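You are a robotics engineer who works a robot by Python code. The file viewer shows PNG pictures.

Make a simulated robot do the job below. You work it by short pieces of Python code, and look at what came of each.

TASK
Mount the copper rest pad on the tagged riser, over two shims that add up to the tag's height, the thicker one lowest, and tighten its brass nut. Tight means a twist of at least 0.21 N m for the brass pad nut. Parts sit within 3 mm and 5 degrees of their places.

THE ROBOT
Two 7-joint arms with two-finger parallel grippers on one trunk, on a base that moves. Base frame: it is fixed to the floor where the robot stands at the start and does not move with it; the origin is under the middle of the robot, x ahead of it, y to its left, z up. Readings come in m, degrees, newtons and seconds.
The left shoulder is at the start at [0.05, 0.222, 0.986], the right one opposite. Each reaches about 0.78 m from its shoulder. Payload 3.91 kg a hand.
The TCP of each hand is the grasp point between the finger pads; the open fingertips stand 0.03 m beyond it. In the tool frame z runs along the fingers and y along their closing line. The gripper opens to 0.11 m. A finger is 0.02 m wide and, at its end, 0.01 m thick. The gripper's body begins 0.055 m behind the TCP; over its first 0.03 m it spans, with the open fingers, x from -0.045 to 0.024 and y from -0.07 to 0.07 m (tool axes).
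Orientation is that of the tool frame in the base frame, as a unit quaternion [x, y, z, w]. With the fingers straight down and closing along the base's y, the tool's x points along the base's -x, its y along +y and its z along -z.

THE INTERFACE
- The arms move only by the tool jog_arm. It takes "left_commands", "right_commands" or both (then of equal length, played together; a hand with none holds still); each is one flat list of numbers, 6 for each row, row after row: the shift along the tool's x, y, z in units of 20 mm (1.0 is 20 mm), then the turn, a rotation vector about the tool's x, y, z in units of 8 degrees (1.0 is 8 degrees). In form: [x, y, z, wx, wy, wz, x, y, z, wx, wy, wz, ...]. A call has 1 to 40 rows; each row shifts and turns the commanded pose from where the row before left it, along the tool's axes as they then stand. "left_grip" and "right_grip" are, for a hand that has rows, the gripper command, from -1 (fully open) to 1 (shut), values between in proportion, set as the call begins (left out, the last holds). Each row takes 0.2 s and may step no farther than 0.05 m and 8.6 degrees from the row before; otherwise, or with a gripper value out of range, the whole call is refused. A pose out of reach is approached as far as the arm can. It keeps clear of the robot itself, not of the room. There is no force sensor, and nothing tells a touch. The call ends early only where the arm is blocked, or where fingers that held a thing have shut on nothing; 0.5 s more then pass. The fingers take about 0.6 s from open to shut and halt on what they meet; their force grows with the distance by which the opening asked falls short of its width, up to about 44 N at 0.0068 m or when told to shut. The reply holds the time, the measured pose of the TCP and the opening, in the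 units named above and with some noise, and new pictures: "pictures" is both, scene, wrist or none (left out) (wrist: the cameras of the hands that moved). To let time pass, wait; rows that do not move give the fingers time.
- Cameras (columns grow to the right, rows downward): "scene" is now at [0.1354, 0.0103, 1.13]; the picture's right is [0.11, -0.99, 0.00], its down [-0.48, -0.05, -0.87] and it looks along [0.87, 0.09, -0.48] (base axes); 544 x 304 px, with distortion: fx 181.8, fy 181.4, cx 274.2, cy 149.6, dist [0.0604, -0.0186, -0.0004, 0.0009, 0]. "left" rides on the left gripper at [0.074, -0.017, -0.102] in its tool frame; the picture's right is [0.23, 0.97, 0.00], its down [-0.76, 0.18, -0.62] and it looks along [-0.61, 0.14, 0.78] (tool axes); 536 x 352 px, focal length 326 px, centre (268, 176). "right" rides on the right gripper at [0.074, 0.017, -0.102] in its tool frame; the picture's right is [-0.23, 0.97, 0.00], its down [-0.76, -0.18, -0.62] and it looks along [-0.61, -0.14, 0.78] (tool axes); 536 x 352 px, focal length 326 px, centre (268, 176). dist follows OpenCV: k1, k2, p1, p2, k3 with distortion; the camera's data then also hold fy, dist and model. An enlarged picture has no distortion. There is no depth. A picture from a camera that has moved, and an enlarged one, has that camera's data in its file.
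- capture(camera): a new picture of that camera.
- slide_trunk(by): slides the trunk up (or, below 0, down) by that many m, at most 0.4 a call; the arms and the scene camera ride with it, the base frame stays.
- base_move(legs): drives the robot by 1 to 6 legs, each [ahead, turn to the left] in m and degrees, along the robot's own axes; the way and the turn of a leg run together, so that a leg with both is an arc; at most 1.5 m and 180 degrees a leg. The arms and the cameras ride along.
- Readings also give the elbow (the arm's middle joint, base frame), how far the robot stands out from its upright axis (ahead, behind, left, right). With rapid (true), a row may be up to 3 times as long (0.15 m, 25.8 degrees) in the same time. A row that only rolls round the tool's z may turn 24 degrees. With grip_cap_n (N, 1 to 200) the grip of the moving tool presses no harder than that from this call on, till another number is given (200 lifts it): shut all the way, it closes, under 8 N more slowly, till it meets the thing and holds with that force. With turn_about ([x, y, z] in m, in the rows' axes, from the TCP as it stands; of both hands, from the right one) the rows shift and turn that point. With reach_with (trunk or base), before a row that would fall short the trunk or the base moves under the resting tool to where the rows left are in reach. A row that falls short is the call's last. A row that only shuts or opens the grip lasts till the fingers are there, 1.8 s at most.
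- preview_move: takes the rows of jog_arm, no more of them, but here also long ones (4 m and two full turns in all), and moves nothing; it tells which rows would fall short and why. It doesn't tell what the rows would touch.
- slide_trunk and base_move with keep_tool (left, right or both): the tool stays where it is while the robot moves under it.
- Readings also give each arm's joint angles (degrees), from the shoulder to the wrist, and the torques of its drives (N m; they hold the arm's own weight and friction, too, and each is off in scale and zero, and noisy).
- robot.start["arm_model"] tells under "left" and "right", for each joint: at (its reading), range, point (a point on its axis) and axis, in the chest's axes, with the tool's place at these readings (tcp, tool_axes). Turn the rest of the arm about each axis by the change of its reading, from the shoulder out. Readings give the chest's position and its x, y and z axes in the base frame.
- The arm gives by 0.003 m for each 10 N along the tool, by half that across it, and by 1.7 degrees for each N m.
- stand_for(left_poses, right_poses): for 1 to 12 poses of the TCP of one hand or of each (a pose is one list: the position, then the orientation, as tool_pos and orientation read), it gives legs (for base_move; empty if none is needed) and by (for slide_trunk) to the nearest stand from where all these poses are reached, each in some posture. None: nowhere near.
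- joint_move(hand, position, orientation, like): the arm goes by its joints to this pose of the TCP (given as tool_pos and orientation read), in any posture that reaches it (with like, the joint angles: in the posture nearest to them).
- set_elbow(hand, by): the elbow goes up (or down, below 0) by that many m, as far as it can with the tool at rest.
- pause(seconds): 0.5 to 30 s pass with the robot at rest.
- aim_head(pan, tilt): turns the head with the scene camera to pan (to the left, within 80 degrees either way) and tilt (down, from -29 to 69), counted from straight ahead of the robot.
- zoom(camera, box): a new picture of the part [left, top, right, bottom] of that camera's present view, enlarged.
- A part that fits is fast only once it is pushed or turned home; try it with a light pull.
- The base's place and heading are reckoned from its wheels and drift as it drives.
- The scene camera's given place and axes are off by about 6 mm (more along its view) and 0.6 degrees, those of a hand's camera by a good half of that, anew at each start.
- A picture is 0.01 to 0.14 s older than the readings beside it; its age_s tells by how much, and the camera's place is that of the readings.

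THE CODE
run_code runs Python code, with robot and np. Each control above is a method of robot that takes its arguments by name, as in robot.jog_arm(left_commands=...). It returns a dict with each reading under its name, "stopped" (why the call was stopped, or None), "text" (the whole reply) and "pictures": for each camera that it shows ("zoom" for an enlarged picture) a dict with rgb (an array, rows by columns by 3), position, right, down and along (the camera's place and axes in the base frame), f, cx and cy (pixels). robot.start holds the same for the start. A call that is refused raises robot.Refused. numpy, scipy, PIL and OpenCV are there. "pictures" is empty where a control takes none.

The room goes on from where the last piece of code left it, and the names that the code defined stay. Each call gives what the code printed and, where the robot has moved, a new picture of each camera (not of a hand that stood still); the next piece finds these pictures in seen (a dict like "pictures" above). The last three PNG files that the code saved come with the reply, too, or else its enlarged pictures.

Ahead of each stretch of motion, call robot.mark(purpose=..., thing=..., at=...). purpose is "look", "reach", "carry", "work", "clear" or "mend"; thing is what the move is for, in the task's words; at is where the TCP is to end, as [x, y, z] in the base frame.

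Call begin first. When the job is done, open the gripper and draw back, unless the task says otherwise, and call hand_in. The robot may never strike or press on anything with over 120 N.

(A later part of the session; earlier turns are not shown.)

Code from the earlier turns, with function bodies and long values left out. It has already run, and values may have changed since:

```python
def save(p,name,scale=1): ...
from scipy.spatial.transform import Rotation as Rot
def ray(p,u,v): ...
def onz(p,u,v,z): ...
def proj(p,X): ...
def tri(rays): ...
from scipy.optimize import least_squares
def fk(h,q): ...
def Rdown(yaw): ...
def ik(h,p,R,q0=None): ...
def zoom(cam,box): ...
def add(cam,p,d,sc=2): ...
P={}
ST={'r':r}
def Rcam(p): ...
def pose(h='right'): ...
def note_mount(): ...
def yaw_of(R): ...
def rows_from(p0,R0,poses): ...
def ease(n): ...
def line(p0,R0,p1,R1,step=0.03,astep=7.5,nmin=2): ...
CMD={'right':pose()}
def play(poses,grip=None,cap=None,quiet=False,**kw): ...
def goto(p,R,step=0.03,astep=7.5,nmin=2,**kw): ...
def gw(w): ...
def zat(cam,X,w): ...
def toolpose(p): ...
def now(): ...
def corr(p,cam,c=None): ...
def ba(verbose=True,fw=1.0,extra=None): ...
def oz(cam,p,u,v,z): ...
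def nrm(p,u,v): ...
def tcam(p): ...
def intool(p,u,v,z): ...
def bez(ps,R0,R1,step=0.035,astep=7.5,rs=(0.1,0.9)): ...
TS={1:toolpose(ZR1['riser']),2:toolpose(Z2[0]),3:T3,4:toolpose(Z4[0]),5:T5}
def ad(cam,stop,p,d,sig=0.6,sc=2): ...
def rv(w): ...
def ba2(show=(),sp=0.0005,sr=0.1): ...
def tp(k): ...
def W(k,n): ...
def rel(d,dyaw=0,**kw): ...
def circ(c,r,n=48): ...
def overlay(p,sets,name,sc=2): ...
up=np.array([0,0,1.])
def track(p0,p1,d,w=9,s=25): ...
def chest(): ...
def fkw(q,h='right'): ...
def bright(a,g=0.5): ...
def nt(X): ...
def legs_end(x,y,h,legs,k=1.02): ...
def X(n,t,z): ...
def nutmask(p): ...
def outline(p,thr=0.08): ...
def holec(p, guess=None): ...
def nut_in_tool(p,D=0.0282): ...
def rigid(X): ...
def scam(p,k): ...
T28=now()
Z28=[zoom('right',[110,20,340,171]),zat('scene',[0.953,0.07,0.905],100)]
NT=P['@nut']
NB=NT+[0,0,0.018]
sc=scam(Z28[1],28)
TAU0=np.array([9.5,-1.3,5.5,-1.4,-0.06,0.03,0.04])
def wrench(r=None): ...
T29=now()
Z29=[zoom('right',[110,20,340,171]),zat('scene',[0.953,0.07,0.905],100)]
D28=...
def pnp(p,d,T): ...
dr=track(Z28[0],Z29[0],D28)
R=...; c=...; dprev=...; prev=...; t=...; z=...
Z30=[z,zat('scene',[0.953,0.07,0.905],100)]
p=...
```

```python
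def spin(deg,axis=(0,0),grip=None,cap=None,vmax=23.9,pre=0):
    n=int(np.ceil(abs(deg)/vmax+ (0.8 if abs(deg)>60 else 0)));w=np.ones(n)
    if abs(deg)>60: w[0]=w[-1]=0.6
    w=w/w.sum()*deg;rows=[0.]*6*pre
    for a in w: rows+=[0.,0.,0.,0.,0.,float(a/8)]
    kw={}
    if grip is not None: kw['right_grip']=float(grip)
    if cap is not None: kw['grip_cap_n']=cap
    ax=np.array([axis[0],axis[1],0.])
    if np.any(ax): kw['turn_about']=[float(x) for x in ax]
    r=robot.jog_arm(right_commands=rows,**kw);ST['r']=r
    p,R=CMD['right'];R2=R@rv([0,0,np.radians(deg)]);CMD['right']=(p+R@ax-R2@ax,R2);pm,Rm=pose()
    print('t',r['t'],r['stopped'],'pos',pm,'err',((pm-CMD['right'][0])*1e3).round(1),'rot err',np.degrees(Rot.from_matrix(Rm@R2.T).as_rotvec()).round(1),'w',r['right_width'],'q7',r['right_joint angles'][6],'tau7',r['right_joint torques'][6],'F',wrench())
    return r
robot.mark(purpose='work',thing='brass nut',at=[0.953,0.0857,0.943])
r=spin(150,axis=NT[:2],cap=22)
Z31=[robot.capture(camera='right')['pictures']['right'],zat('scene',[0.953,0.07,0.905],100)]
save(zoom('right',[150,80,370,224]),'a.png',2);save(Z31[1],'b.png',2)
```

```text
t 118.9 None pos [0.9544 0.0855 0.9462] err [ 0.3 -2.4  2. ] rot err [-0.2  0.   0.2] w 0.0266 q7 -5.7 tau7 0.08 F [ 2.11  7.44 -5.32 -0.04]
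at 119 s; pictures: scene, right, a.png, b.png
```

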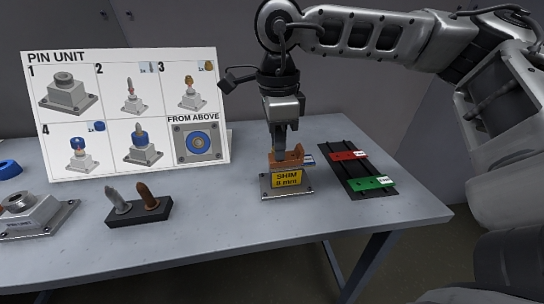

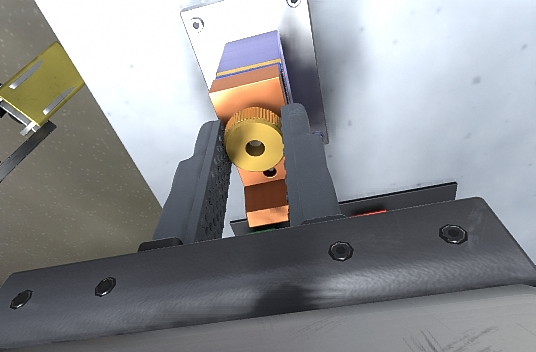

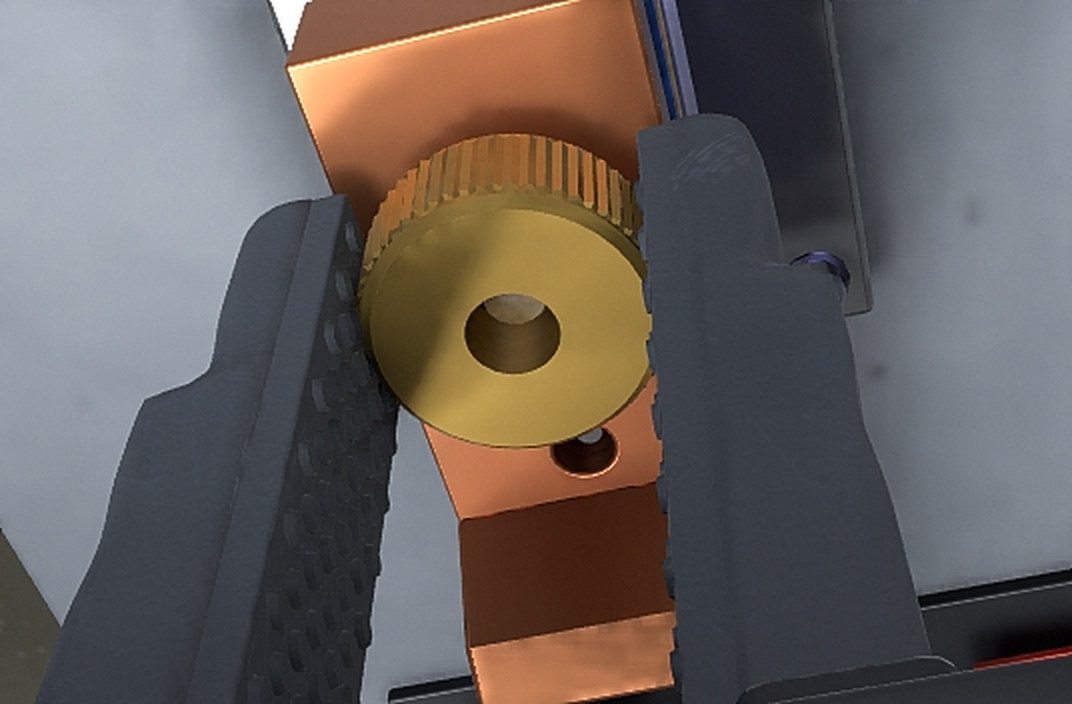

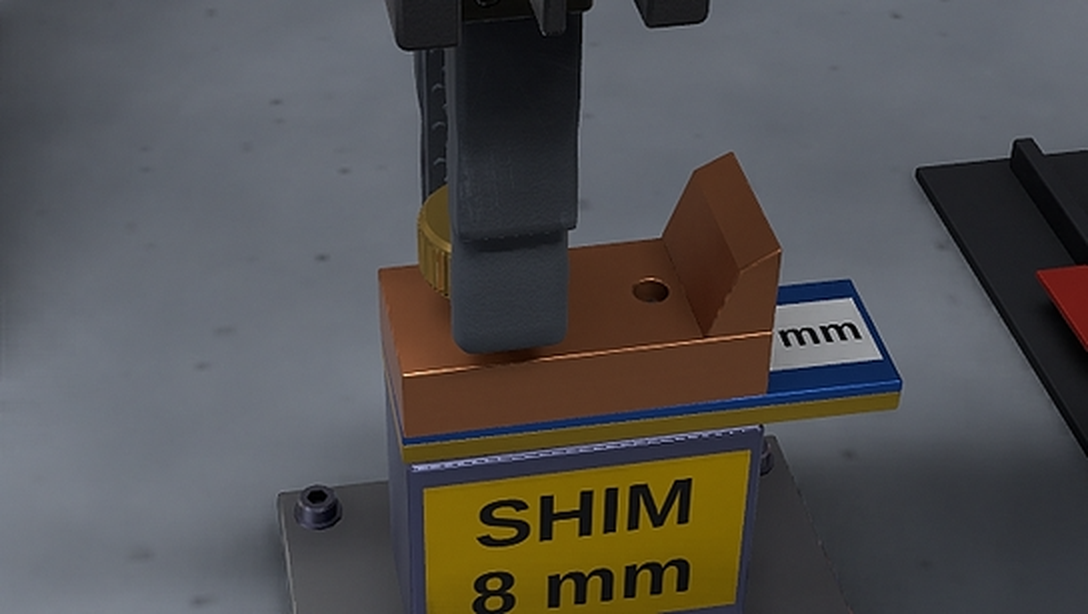

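```python
NZ=[195,105,335,197]
def stud_depth(p,uv,nt_=None):
    nt_=NT if nt_ is None else nt_
    o,d=ray(tcam(p),uv[0]/2,uv[1]/2);L=np.linalg.norm((nt_-o)[:2])+0.003
    return (o+d*L/np.linalg.norm(d[:2]))[2]-nt_[2]
z=zoom('right',[150,80,370,224])
print('stud top below nut top, mm',stud_depth(Z30[0],(678,583))*1e3,stud_depth(z,(515,324))*1e3)
p,R=CMD['right'];r=play([(p+np.array([-0.0003,-0.0015,-0.0003]),R)],quiet=True);print(wrench())
r=spin(165,axis=(-0.0005,0))
Z32=[zoom('right',NZ),zat('scene',[0.953,0.07,0.905],100)]
for p,n in zip(Z32,'abc'): save(p,n+'.png',2)
```

```text
stud top below nut top, mm 6.866258754657979 5.8767889212695446
[-0.39  6.49 -6.65 -0.02]
t 121.3 None pos [0.9527 0.0873 0.9464] err [-1.1  1.9  2.5] rot err [-0.2  0.2  0.1] w 0.0266 q7 156.3 tau7 0.08 F [ 1.37  3.03 -5.14 -0.04]
at 121 s; pictures: scene, right, a.png, b.png
```

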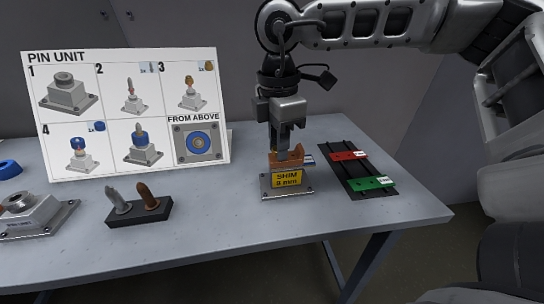

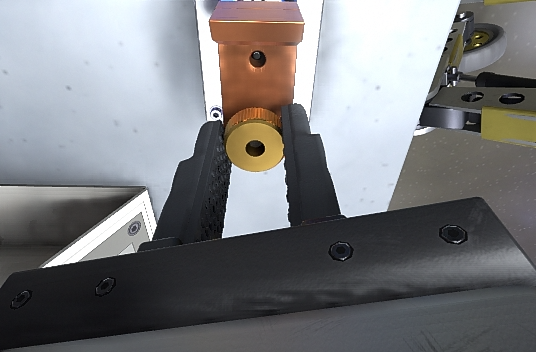

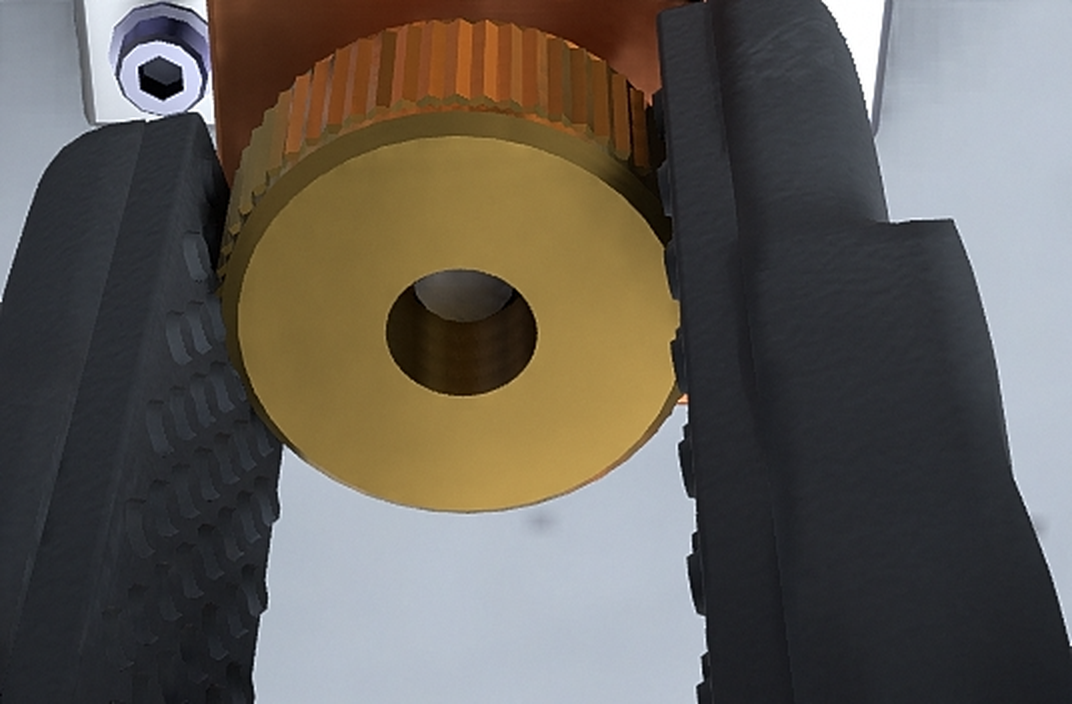

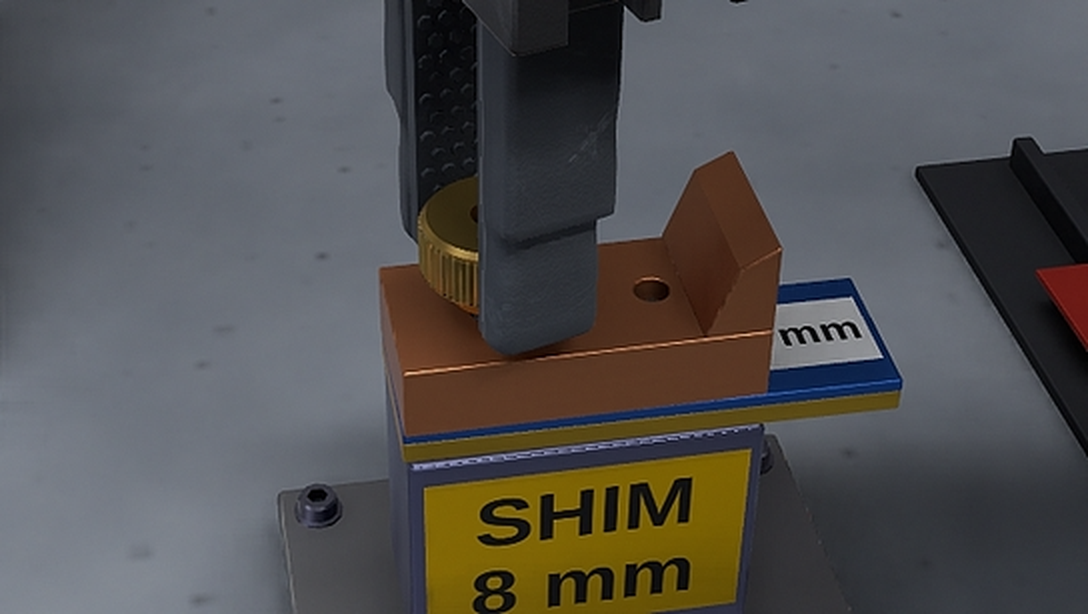

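```python
n32=intool(Z32[0],461.5,332.5,NT[2]);print(n32,stud_depth(Z32[0],(463,322),n32)*1e3)
p,R=CMD['right'];AX=np.array([0.9535,0.0860,0.9442])
r=play([(AX,R)],grip=gw(0.037))
r=spin(-318)
Z33=[zoom('right',NZ),zat('scene',[0.953,0.07,0.905],100),zoom('right',[110,20,340,171])]
for p,n in zip(Z33,'abc'): save(p,n+'.png',2)
```

```text
[-0.0014 -0.0003  0.0174] 5.67289214798021
t 122.0 stopped None pos [0.9527 0.0871 0.9447] err mm [-0.8  1.1  0.5] rot err [-0.17  0.16  0.08] w 0.0365 
  q [127.5, 53.0, -112.2, 115.4, -66.6, 88.9, 156.6] tau [8.58, -3.06, 5.27, -2.51, -0.11, 0.05, -0.03] chest [0.5385, 0.2199, 1.021]
t 125.6 None pos [0.9527 0.0867 0.9461] err [-0.8  0.7  1.9] rot err [0.3 0.1 0.1] w 0.0365 q7 -157.4 tau7 -0.02 F [ 0.2   0.18 -0.59  0.06]
at 126 s; pictures: scene, right, a.png, b.png, c.png
```

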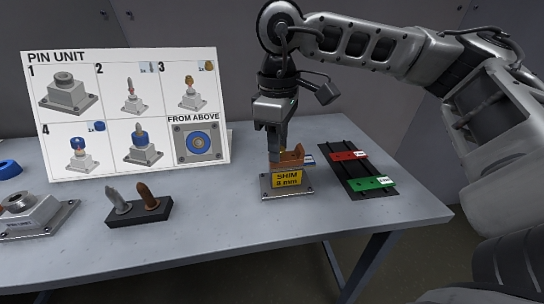

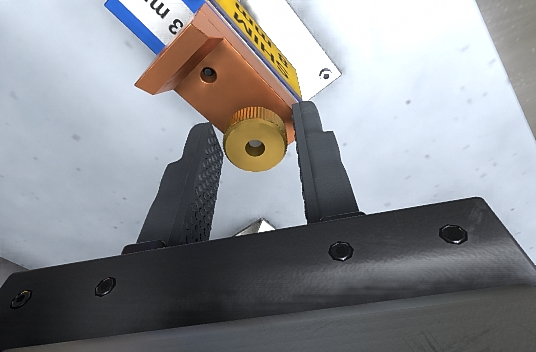

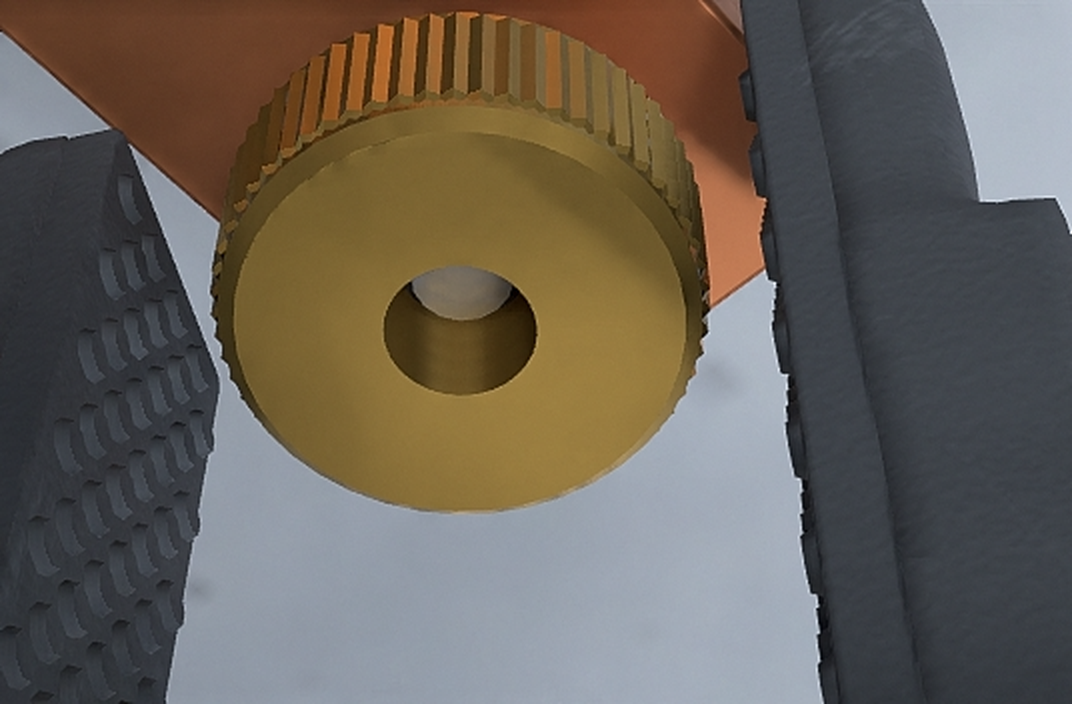

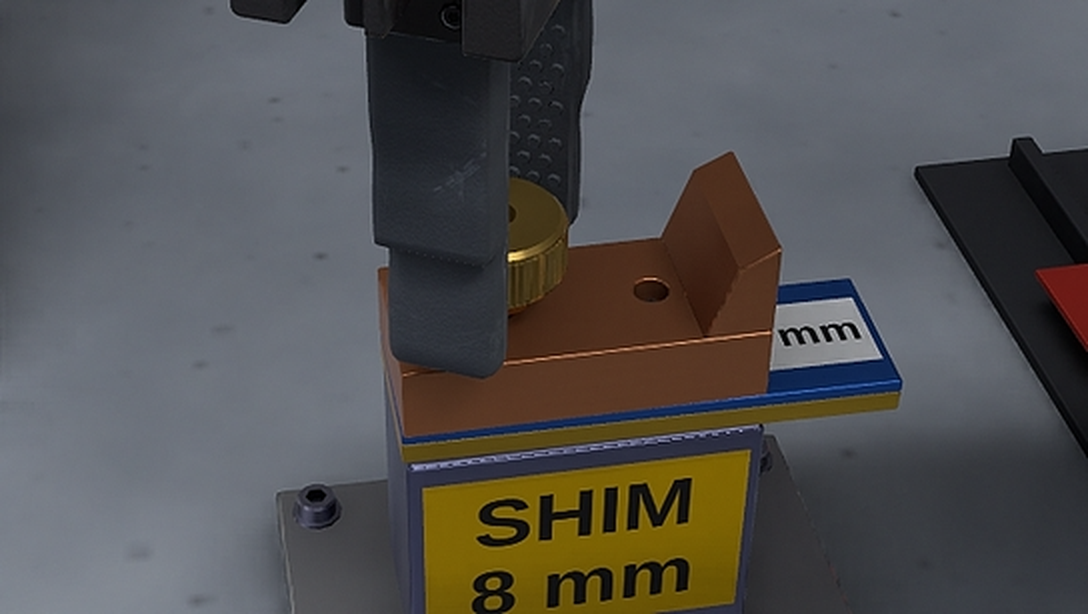

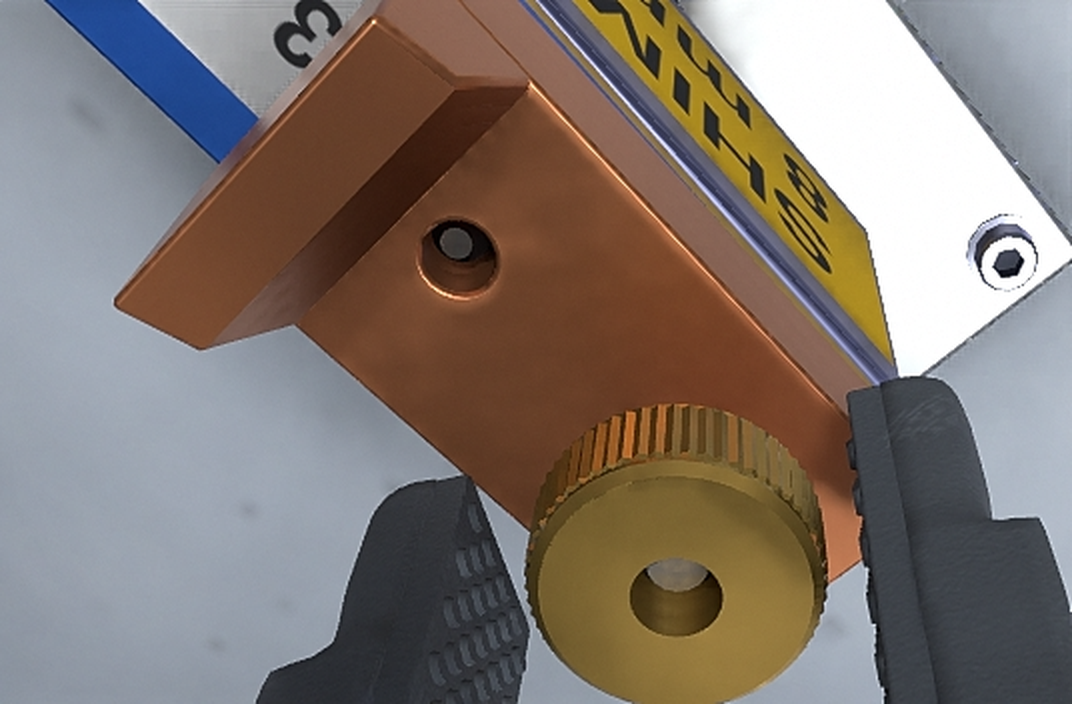

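```python
def spin(deg,dz=0,grip=None,cap=None,vmax=23.9):
    first=np.sign(deg)*min(8.3,abs(deg)/2);rest=deg-first
    n=int(np.ceil(abs(rest)/vmax+(0.45 if abs(deg)>60 else 0)));w=np.ones(n)
    if abs(deg)>60: w[-1]=0.55
    rows=[0.,0.,dz/0.02,0.,0.,float(first/8)]
    for a in w/w.sum()*rest: rows+=[0.,0.,0.,0.,0.,float(a/8)]
    kw={}
    if grip is not None: kw['right_grip']=float(grip)
    if cap is not None: kw['grip_cap_n']=cap
    r=robot.jog_arm(right_commands=rows,**kw);ST['r']=r
    p,R=CMD['right'];R2=R@rv([0,0,np.radians(deg)]);CMD['right']=(p+R[:,2]*dz,R2);pm,Rm=pose()
    print('t',r['t'],r['stopped'],'pos',pm,'err',((pm-CMD['right'][0])*1e3).round(1),'rot err',np.degrees(Rot.from_matrix(Rm@R2.T).as_rotvec()).round(1),'w',r['right_width'],'q7',r['right_joint angles'][6],'tau7',r['right_joint torques'][6],'F',wrench())
    return r
n33=intool(Z33[0],460.5,330,0.0152);print(n33,stud_depth(Z33[0],(462,320),n33)*1e3)
r=play([CMD['right']],grip=1,cap=16,quiet=True);print(r['right_width'],wrench())
r=spin(318,dz=0.0012)
Z34=[zoom('right',NZ),zat('scene',[0.953,0.07,0.905],100)]
for p,n in zip(Z34,'abc'): save(p,n+'.png',2)
```

```text
[0.0002 0.0001 0.0152] 5.609398192500503
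0.0275 [-0.03 -0.11 -0.05  0.01]
t 130.2 None pos [0.9531 0.0858 0.9432] err [-0.4 -0.2  0.2] rot err [ 0.2  0.  -0.1] w 0.0274 q7 157.1 tau7 0.04 F [ 0.07  0.59 -0.62 -0.01]
at 130 s; pictures: scene, right, a.png, b.png
```

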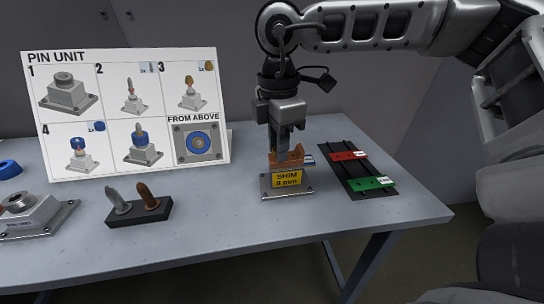

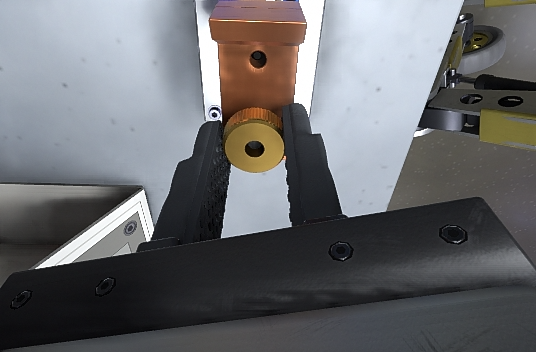

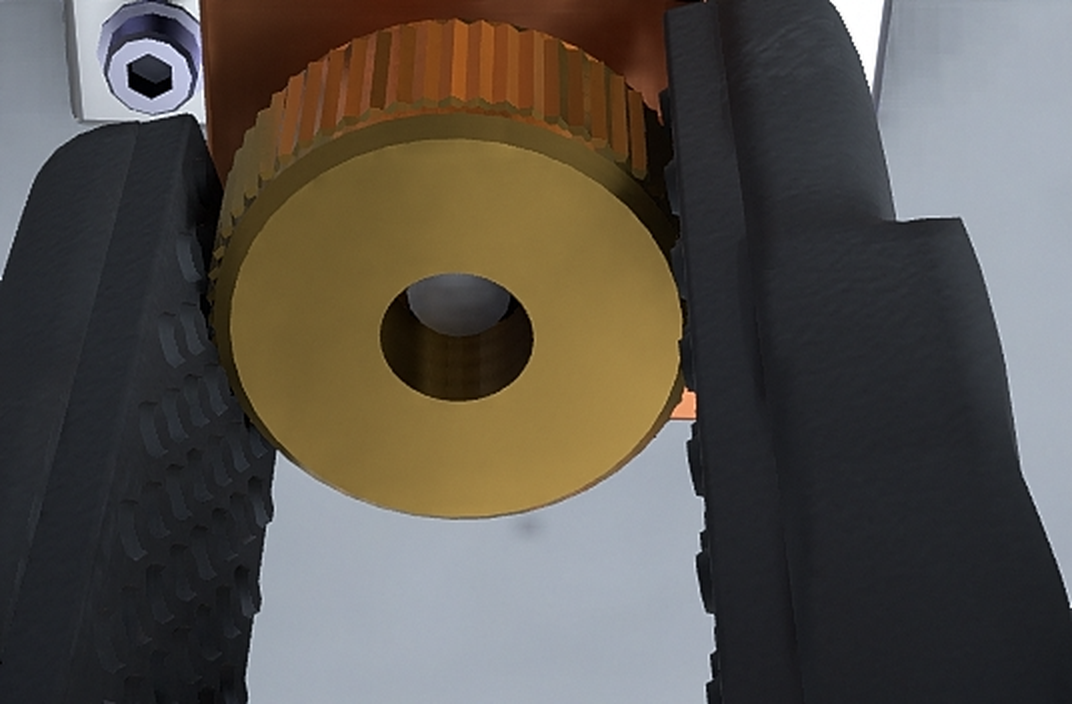

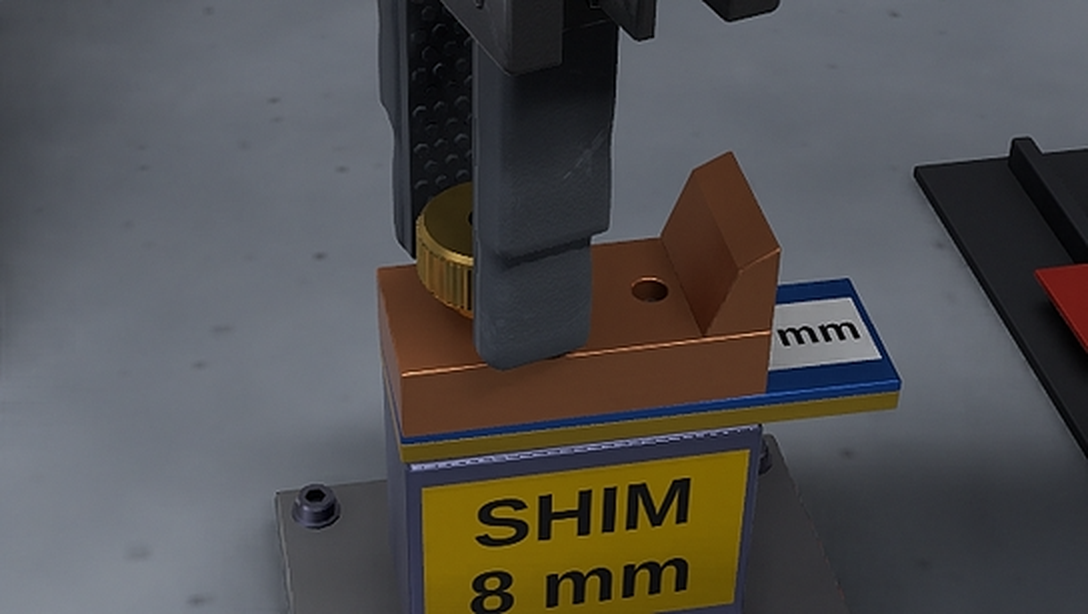

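```python
n34=intool(Z34[0],457,337.5,0.0152);print(n34,stud_depth(Z34[0],(458,336),n34)*1e3)
def cycle(deg=318,dz=0.001,cap=16,back=318):
    r=play([CMD['right']],grip=gw(0.037),quiet=True)
    assert r['right_width']>0.033 and not r['stopped']
    r=spin(-back);assert not r['stopped']
    r=play([CMD['right']],grip=1,cap=cap,quiet=True);print('grip',r['right_width'],wrench())
    return spin(deg,dz=dz)
r=cycle()
Z35=[zoom('right',NZ),zat('scene',[0.953,0.07,0.905],100)]
for p,n in zip(Z35,'abc'): save(p,n+'.png',2)
```

```text
[-0.0003 -0.0002  0.0152] 4.667654262423521
t 134.1 None pos [0.9522 0.0878 0.9441] err [-1.3  1.8  1.1] rot err [0.1 0.  0.1] w 0.0375 q7 -156.9 tau7 -0.03 F [ 0.16 -0.34 -0.14  0.06]
grip 0.0272 [-2.58  1.01 -0.47 -0.03]
t 139.0 None pos [0.9527 0.0857 0.9414] err [-0.8 -0.3 -0.6] rot err [-0.2  0.2 -0.4] w 0.0271 q7 157.2 tau7 0.05 F [-1.61  2.94 -1.17 -0.03]
at 139 s; pictures: scene, a.png, b.png
```

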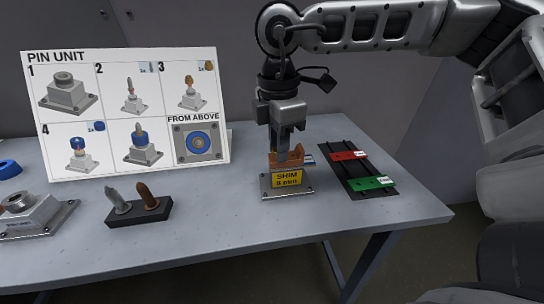

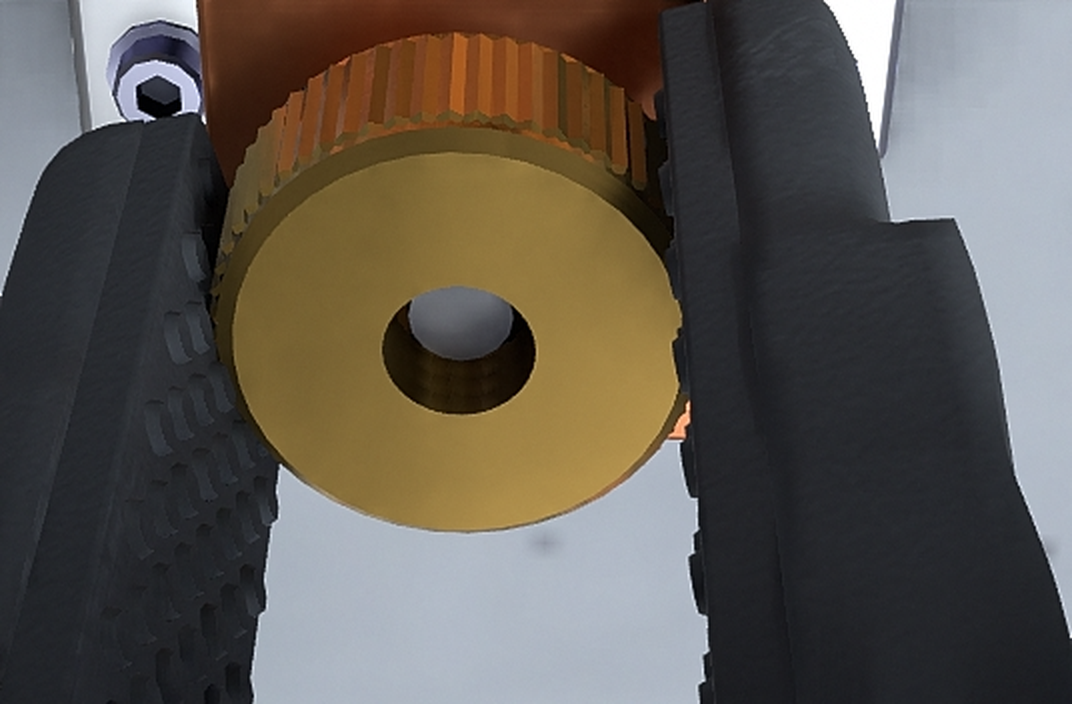

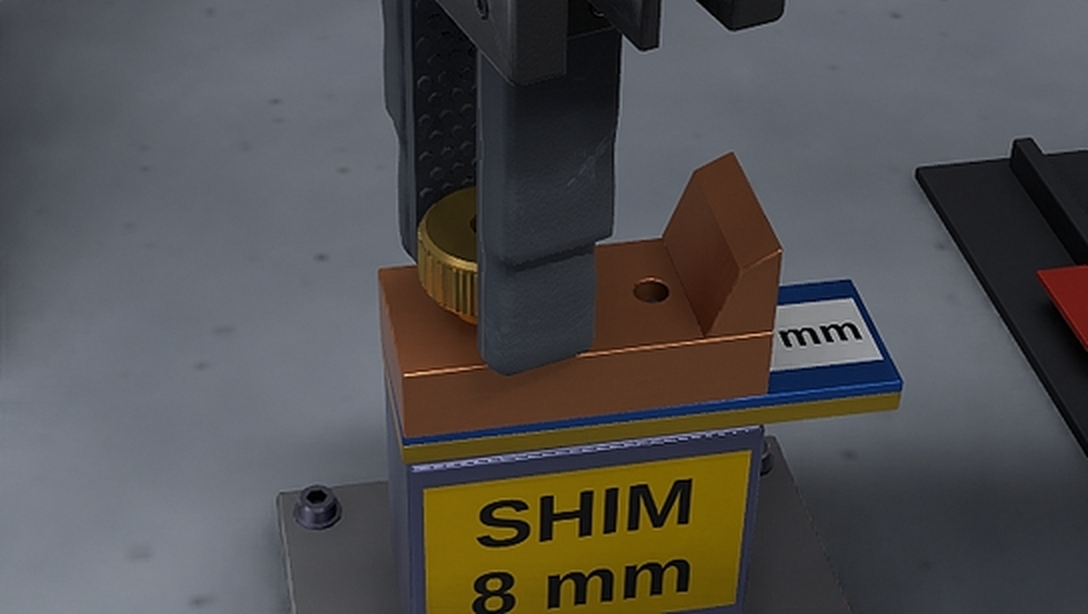

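```python
n35=intool(Z35[0],459.5,351,0.0152);print(n35,stud_depth(Z35[0],(460,360),n35)*1e3)
r=cycle(deg=200,dz=0.0008,cap=12)
if r['right_joint torques'][6]<0.15 and not r['stopped']:
    r=spin(118)
Z36=[zoom('right',NZ),zat('scene',[0.953,0.08,0.912],70)]
for p,n in zip(Z36,'abc'): save(p,n+'.png',2)
```

```text
[-0.0012 -0.0003  0.0152] 3.5087384477697077
t 142.9 None pos [0.9537 0.0877 0.9431] err [0.2 1.7 1.1] rot err [ 0.3  0.1 -0.1] w 0.0368 q7 -157.0 tau7 0.06 F [ 0.27 -0.07 -0.4  -0.02]
grip 0.0275 [-0.25  0.31 -0.32  0.04]
t 146.4 None pos [0.9519 0.085  0.9414] err [-1.6 -1.   0.2] rot err [-0.1  0.1 -0. ] w 0.0275 q7 41.2 tau7 0.08 F [ 0.87  2.17 -2.89 -0.04]
t 148.1 None pos [0.9534 0.0874 0.9418] err [-0.1  1.4  0.6] rot err [ 0.3  0.3 -0.1] w 0.0275 q7 157.1 tau7 0.05 F [ 2.04 -0.92 -0.03 -0.02]
at 148 s; pictures: scene, a.png, b.png
```

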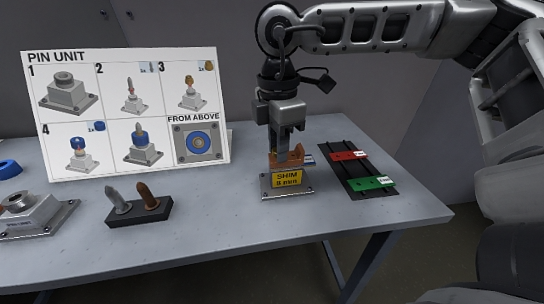

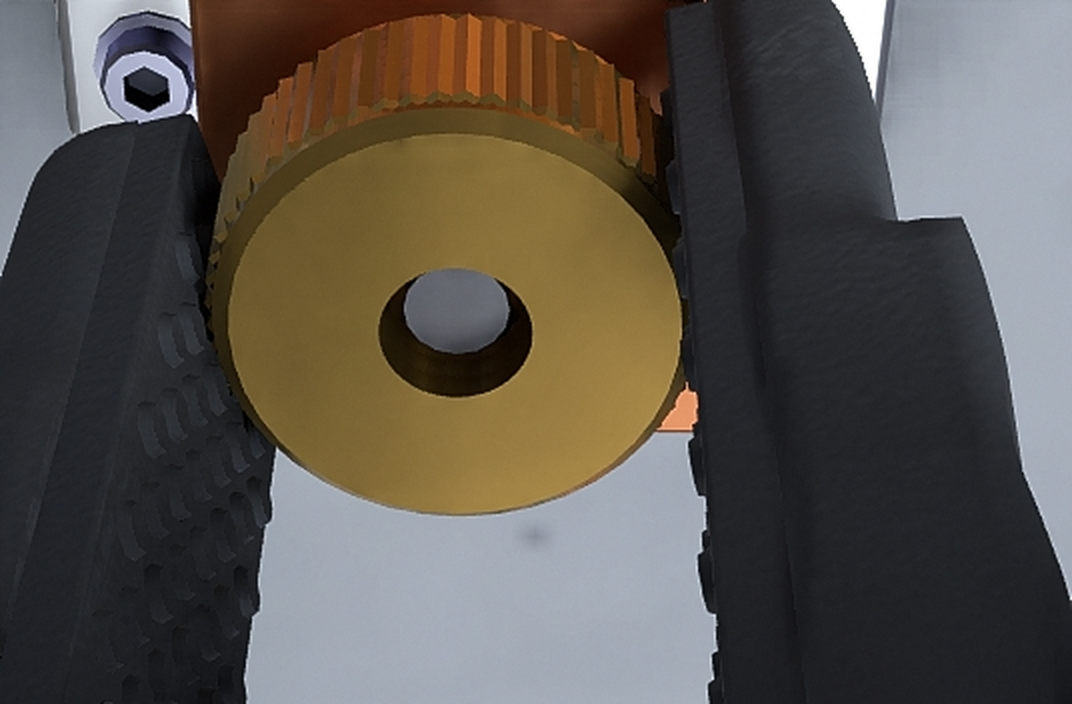

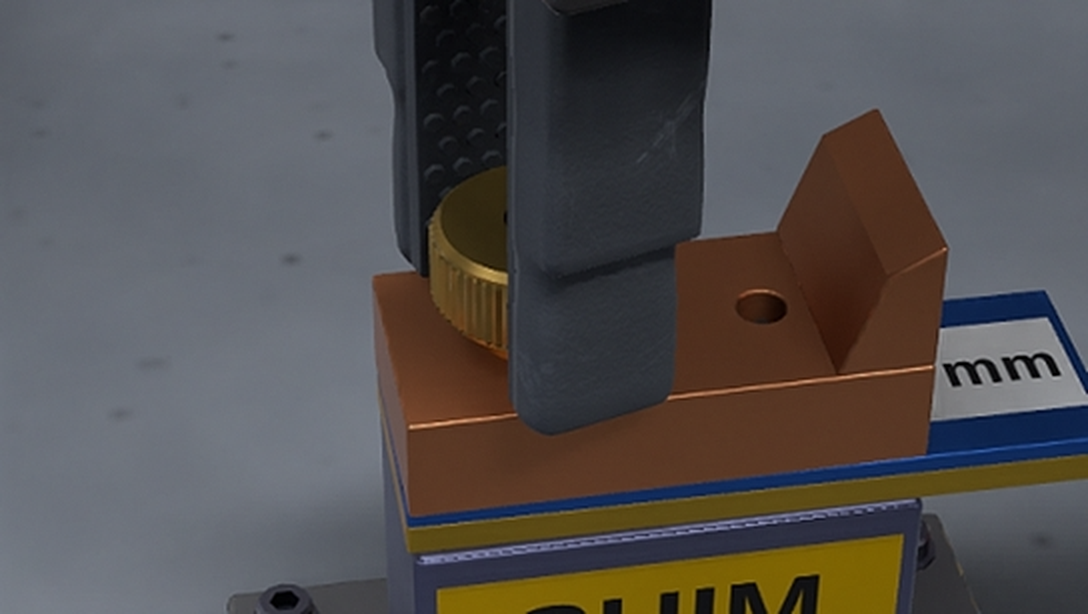

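```python
n36=intool(Z36[0],455.5,332.5,0.0152);print(n36,stud_depth(Z36[0],(456,353.5),n36)*1e3)
r=cycle(deg=100,dz=0.0003,cap=14)
while r['right_joint torques'][6]<0.17 and not r['stopped'] and r['right_joint angles'][6]<135:
    r=spin(22)
Z37=[zoom('right',NZ),zat('scene',[0.953,0.08,0.912],70)]
for p,n in zip(Z37,'abc'): save(p,n+'.png',2)
```

```text
[ 0.0001 -0.0002  0.0152] 2.3223838324883395
t 152.0 None pos [0.953  0.0865 0.9406] err [-0.5  0.5 -0.6] rot err [ 0.   0.3 -0.1] w 0.0364 q7 -157.0 tau7 0.03 F [ 0.22 -0.3  -0.06  0.01]
grip 0.0273 [-0.36  0.24 -0.56  0.01]
t 154.7 None pos [0.9536 0.0859 0.9409] err [ 0.1 -0.1 -0. ] rot err [-0.2  0.2 -0. ] w 0.027 q7 -57.8 tau7 0.04 F [-1.81  2.8   1.66 -0.01]
t 155.4 None pos [0.9532 0.0858 0.9408] err [-0.3 -0.2 -0.1] rot err [-0.3  0.  -0.3] w 0.027 q7 -35.6 tau7 0.07 F [-0.65  4.62  1.   -0.03]
t 156.3 None pos [0.9527 0.0849 0.9403] err [-0.8 -1.1 -0.6] rot err [-0.2  0.  -0.4] w 0.027 q7 -13.7 tau7 0.06 F [-0.56  5.25  1.09 -0.02]
t 157.0 None pos [0.9524 0.085  0.9402] err [-1.1 -1.  -0.7] rot err [-0.3 -0.  -0.2] w 0.027 q7 7.6 tau7 0.03 F [-0.39  4.63  3.26  0.01]
t 157.7 None pos [0.9524 0.0852 0.9402] err [-1.1 -0.8 -0.7] rot err [-0.3  0.2 -0. ] w 0.027 q7 29.3 tau7 0.04 F [ 0.77  2.13  4.47 -0.01]
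t 158.5 None pos [0.9523 0.0854 0.9402] err [-1.2 -0.6 -0.7] rot err [-0.2  0.3 -0.3] w 0.027 q7 51.1 tau7 0.08 F [ 1.53  2.06  4.51 -0.05]
t 159.4 None pos [0.9535 0.0865 0.9409] err [ 0.   0.5 -0. ] rot err [-0.  -0.3 -0.1] w 0.0274 q7 72.8 tau7 0.1 F [-1.63  1.42  2.79 -0.07]
t 160.4 None pos [0.9535 0.0866 0.9419] err [0.  0.6 1. ] rot err [-0.1  0.1 -0.1] w 0.027 q7 94.1 tau7 0.2 F [ 0.32  2.82 -0.26 -0.16]
at 160 s; pictures: scene, right, a.png, b.png
```

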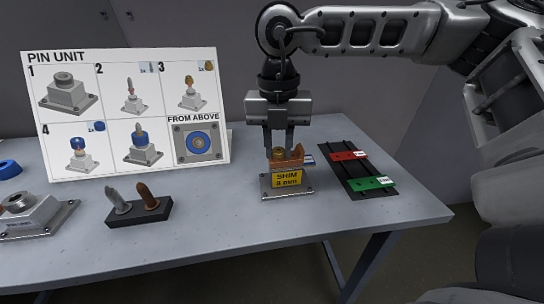

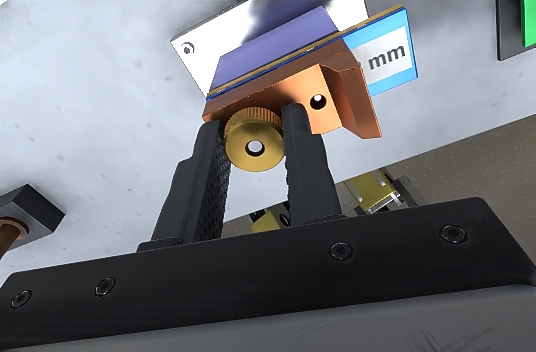

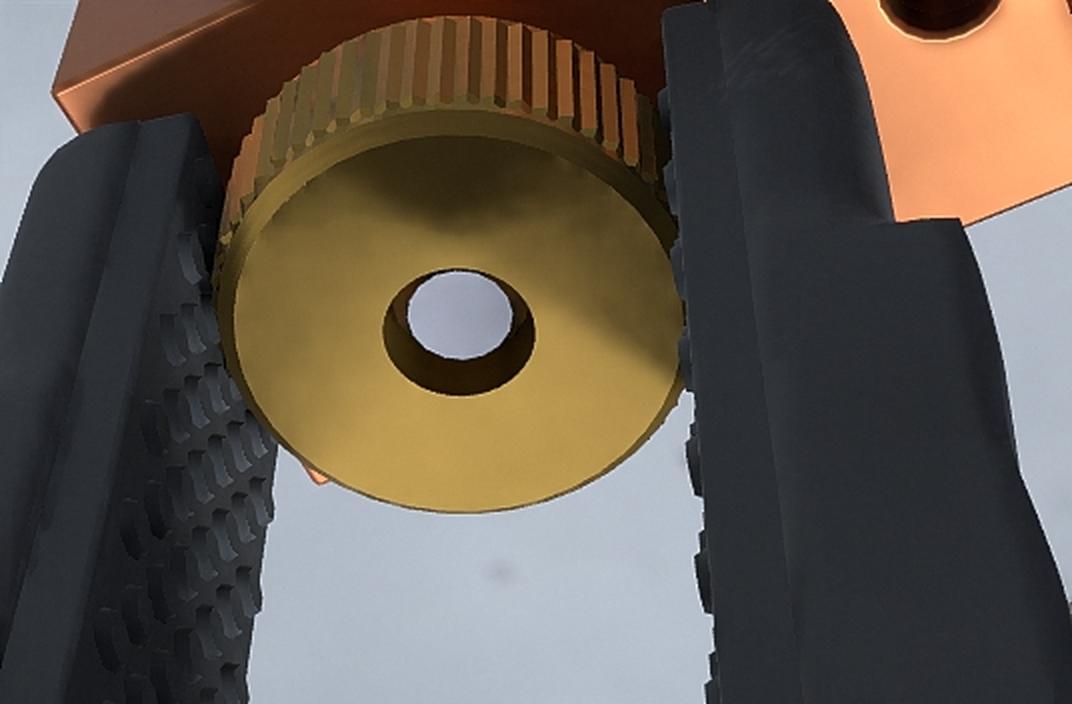

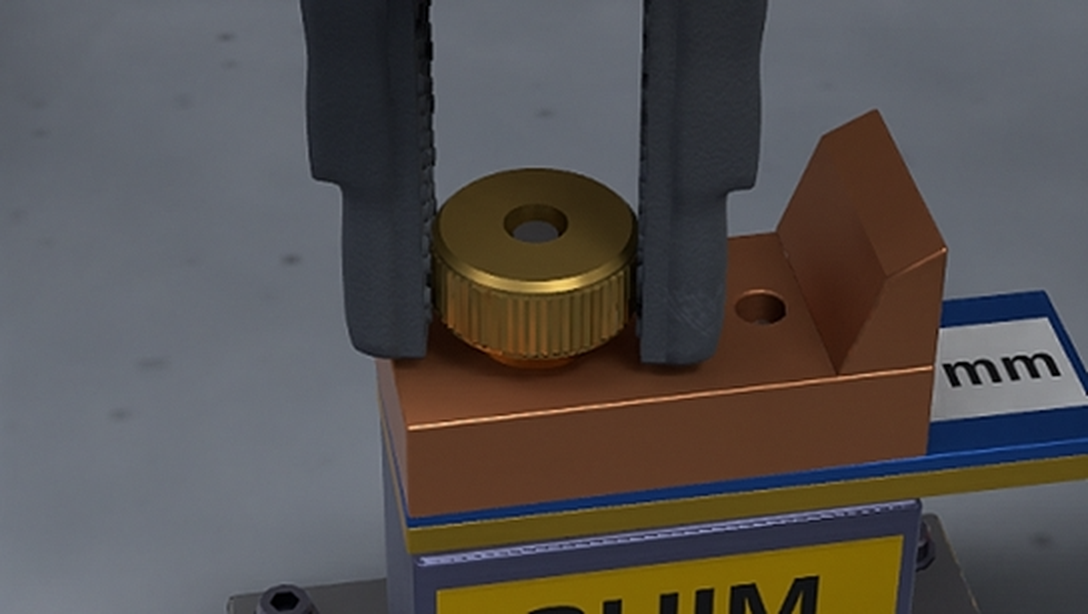

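```python
strips=[Z37[0]['rgb'][5:65,100:350]]
for i in range(6):
    r=spin(10,grip=1,cap=24)
    strips.append(zoom('right',NZ)['rgb'][5:65,100:350])
    if r['stopped'] or r['right_joint torques'][6]>=0.40: break
save(np.vstack(strips),'a.png',3)
save(zat('scene',[0.953,0.08,0.912],70),'b.png',2)
```

```text
t 161.2 None pos [0.9534 0.0868 0.9419] err [-0.1  0.8  1. ] rot err [-0.2  0.3  0.2] w 0.0272 q7 103.8 tau7 0.18 F [ 0.92  2.37 -0.4  -0.15]
t 162.1 None pos [0.953  0.0871 0.9415] err [-0.5  1.1  0.6] rot err [ 0.4 -0.   0. ] w 0.0265 q7 114.0 tau7 0.03 F [ 0.96  0.52 -1.19  0.01]
t 162.8 None pos [0.9538 0.0865 0.9416] err [0.3 0.5 0.7] rot err [0.1 0.2 0.5] w 0.0271 q7 122.9 tau7 0.29 F [ 2.41  2.1  -0.43 -0.27]
t 163.6 None pos [0.9534 0.0869 0.9416] err [-0.1  0.9  0.7] rot err [0.  0.3 0.2] w 0.0272 q7 133.1 tau7 0.16 F [ 1.55  1.57 -0.33 -0.14]
t 164.3 None pos [0.9512 0.0862 0.9403] err [-2.3  0.2 -0.6] rot err [-0.1  0.1 -0. ] w 0.0266 q7 143.3 tau7 0.14 F [ 0.92  0.5  -0.21 -0.11]
t 165.0 None pos [0.9515 0.086  0.9403] err [-2.   0.  -0.6] rot err [-0.   0.2  0.5] w 0.0269 q7 152.6 tau7 0.3 F [ 1.73  0.13  2.24 -0.27]
at 165 s; pictures: scene, right, a.png, b.png
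```

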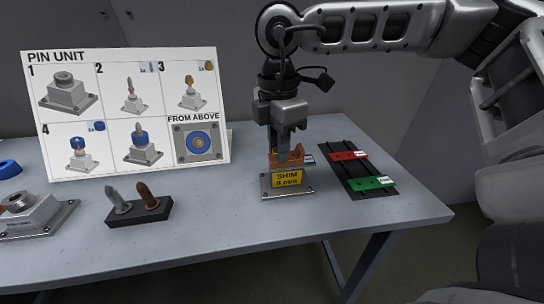

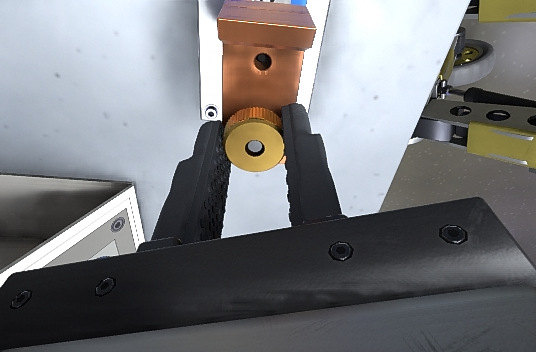

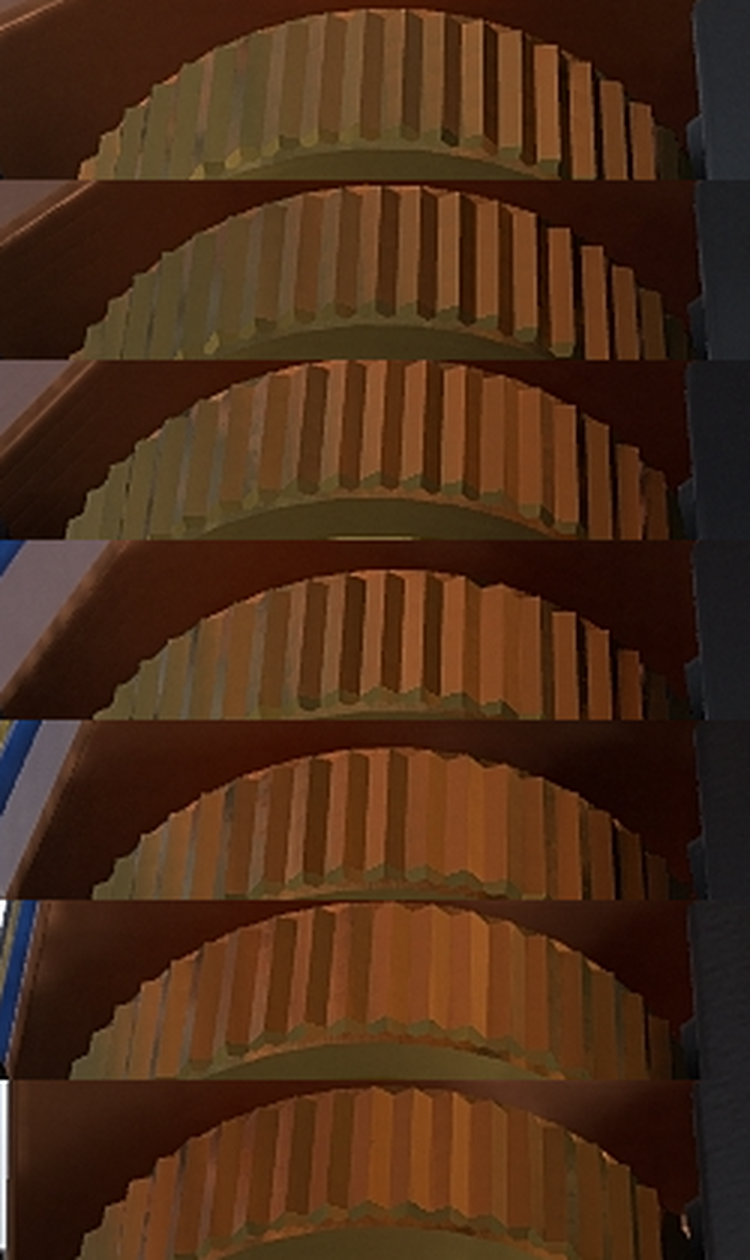

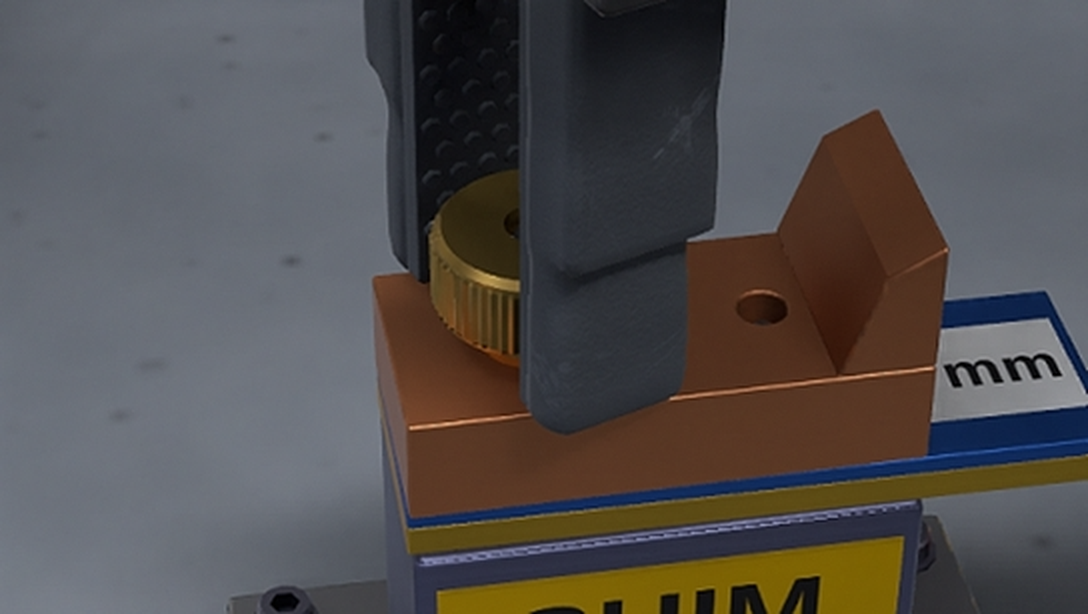

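```python
def kn(): return zat('scene',[0.953,0.08,0.912],70)['rgb'][120:185,205:265]
ims=[kn()]
for i in range(3):
    r=spin(3,grip=1,cap=42);ims.append(kn())
    if r['stopped'] or r['right_joint torques'][6]>=0.42: break
save(np.hstack(ims),'a.png',6)
```

```text
t 165.6 None pos [0.9514 0.0865 0.9403] err [-2.1  0.5 -0.6] rot err [-0.1  0.1  0.8] w 0.0267 q7 155.4 tau7 0.45 F [ 0.95  0.19 -0.16 -0.42]
at 166 s; pictures: scene, a.png
```

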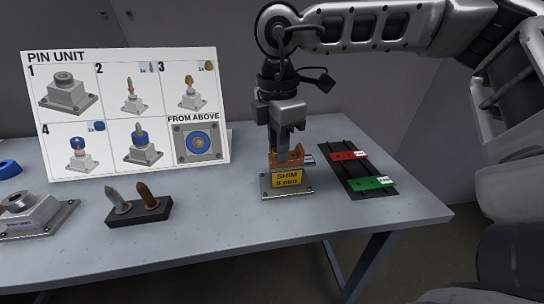

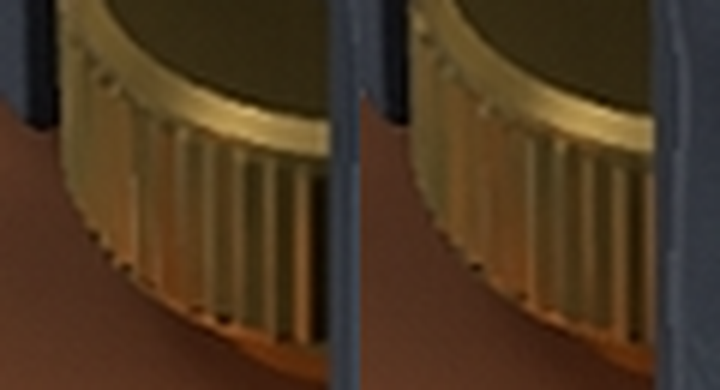

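```python
p0,R0=CMD['right'];tg=np.array([0.945,0.04,1.04])
path=bez([p0,p0+0.075*up,tg],R0,R0,step=0.03)
pv=robot.preview_move(right_commands=rows_from(p0,R0,path));print(pv['text'])
assert 'every row' in pv['text']
robot.mark(purpose='clear',thing='brass nut',at=[float(x) for x in tg])
r=play([CMD['right']],grip=gw(0.042),cap=200)
assert r['right_width']>0.036
r=play(path)
save(zat('scene',[0.95,0.065,0.885],105),'a.png',2)
save(robot.capture(camera='scene')['pictures']['scene'],'b.png',2)
```

```text
every row is in reach
t 166.1 stopped None pos [0.9515 0.0864 0.9404] err mm [-2.   0.4 -0.5] rot err [0.08 0.08 0.05] w 0.0419 
  q [125.9, 53.4, -110.7, 115.6, -67.5, 89.4, 156.1] tau [9.12, -2.82, 5.21, -2.22, -0.06, 0.05, 0.06] chest [0.5402, 0.2198, 1.0204]
t 167.7 stopped None pos [0.9436 0.0428 1.0416] err mm [-1.4  2.8  1.6] rot err [ 0.08  0.08 -0.03] w 0.0419 
  q [136.7, 57.2, -105.5, 108.1, -58.7, 105.3, 149.7] tau [8.08, -4.32, 4.92, -2.78, -0.08, 0.1, 0.0] chest [0.539, 0.2201, 1.0203]
at 168 s; pictures: scene, right, a.png, b.png
```

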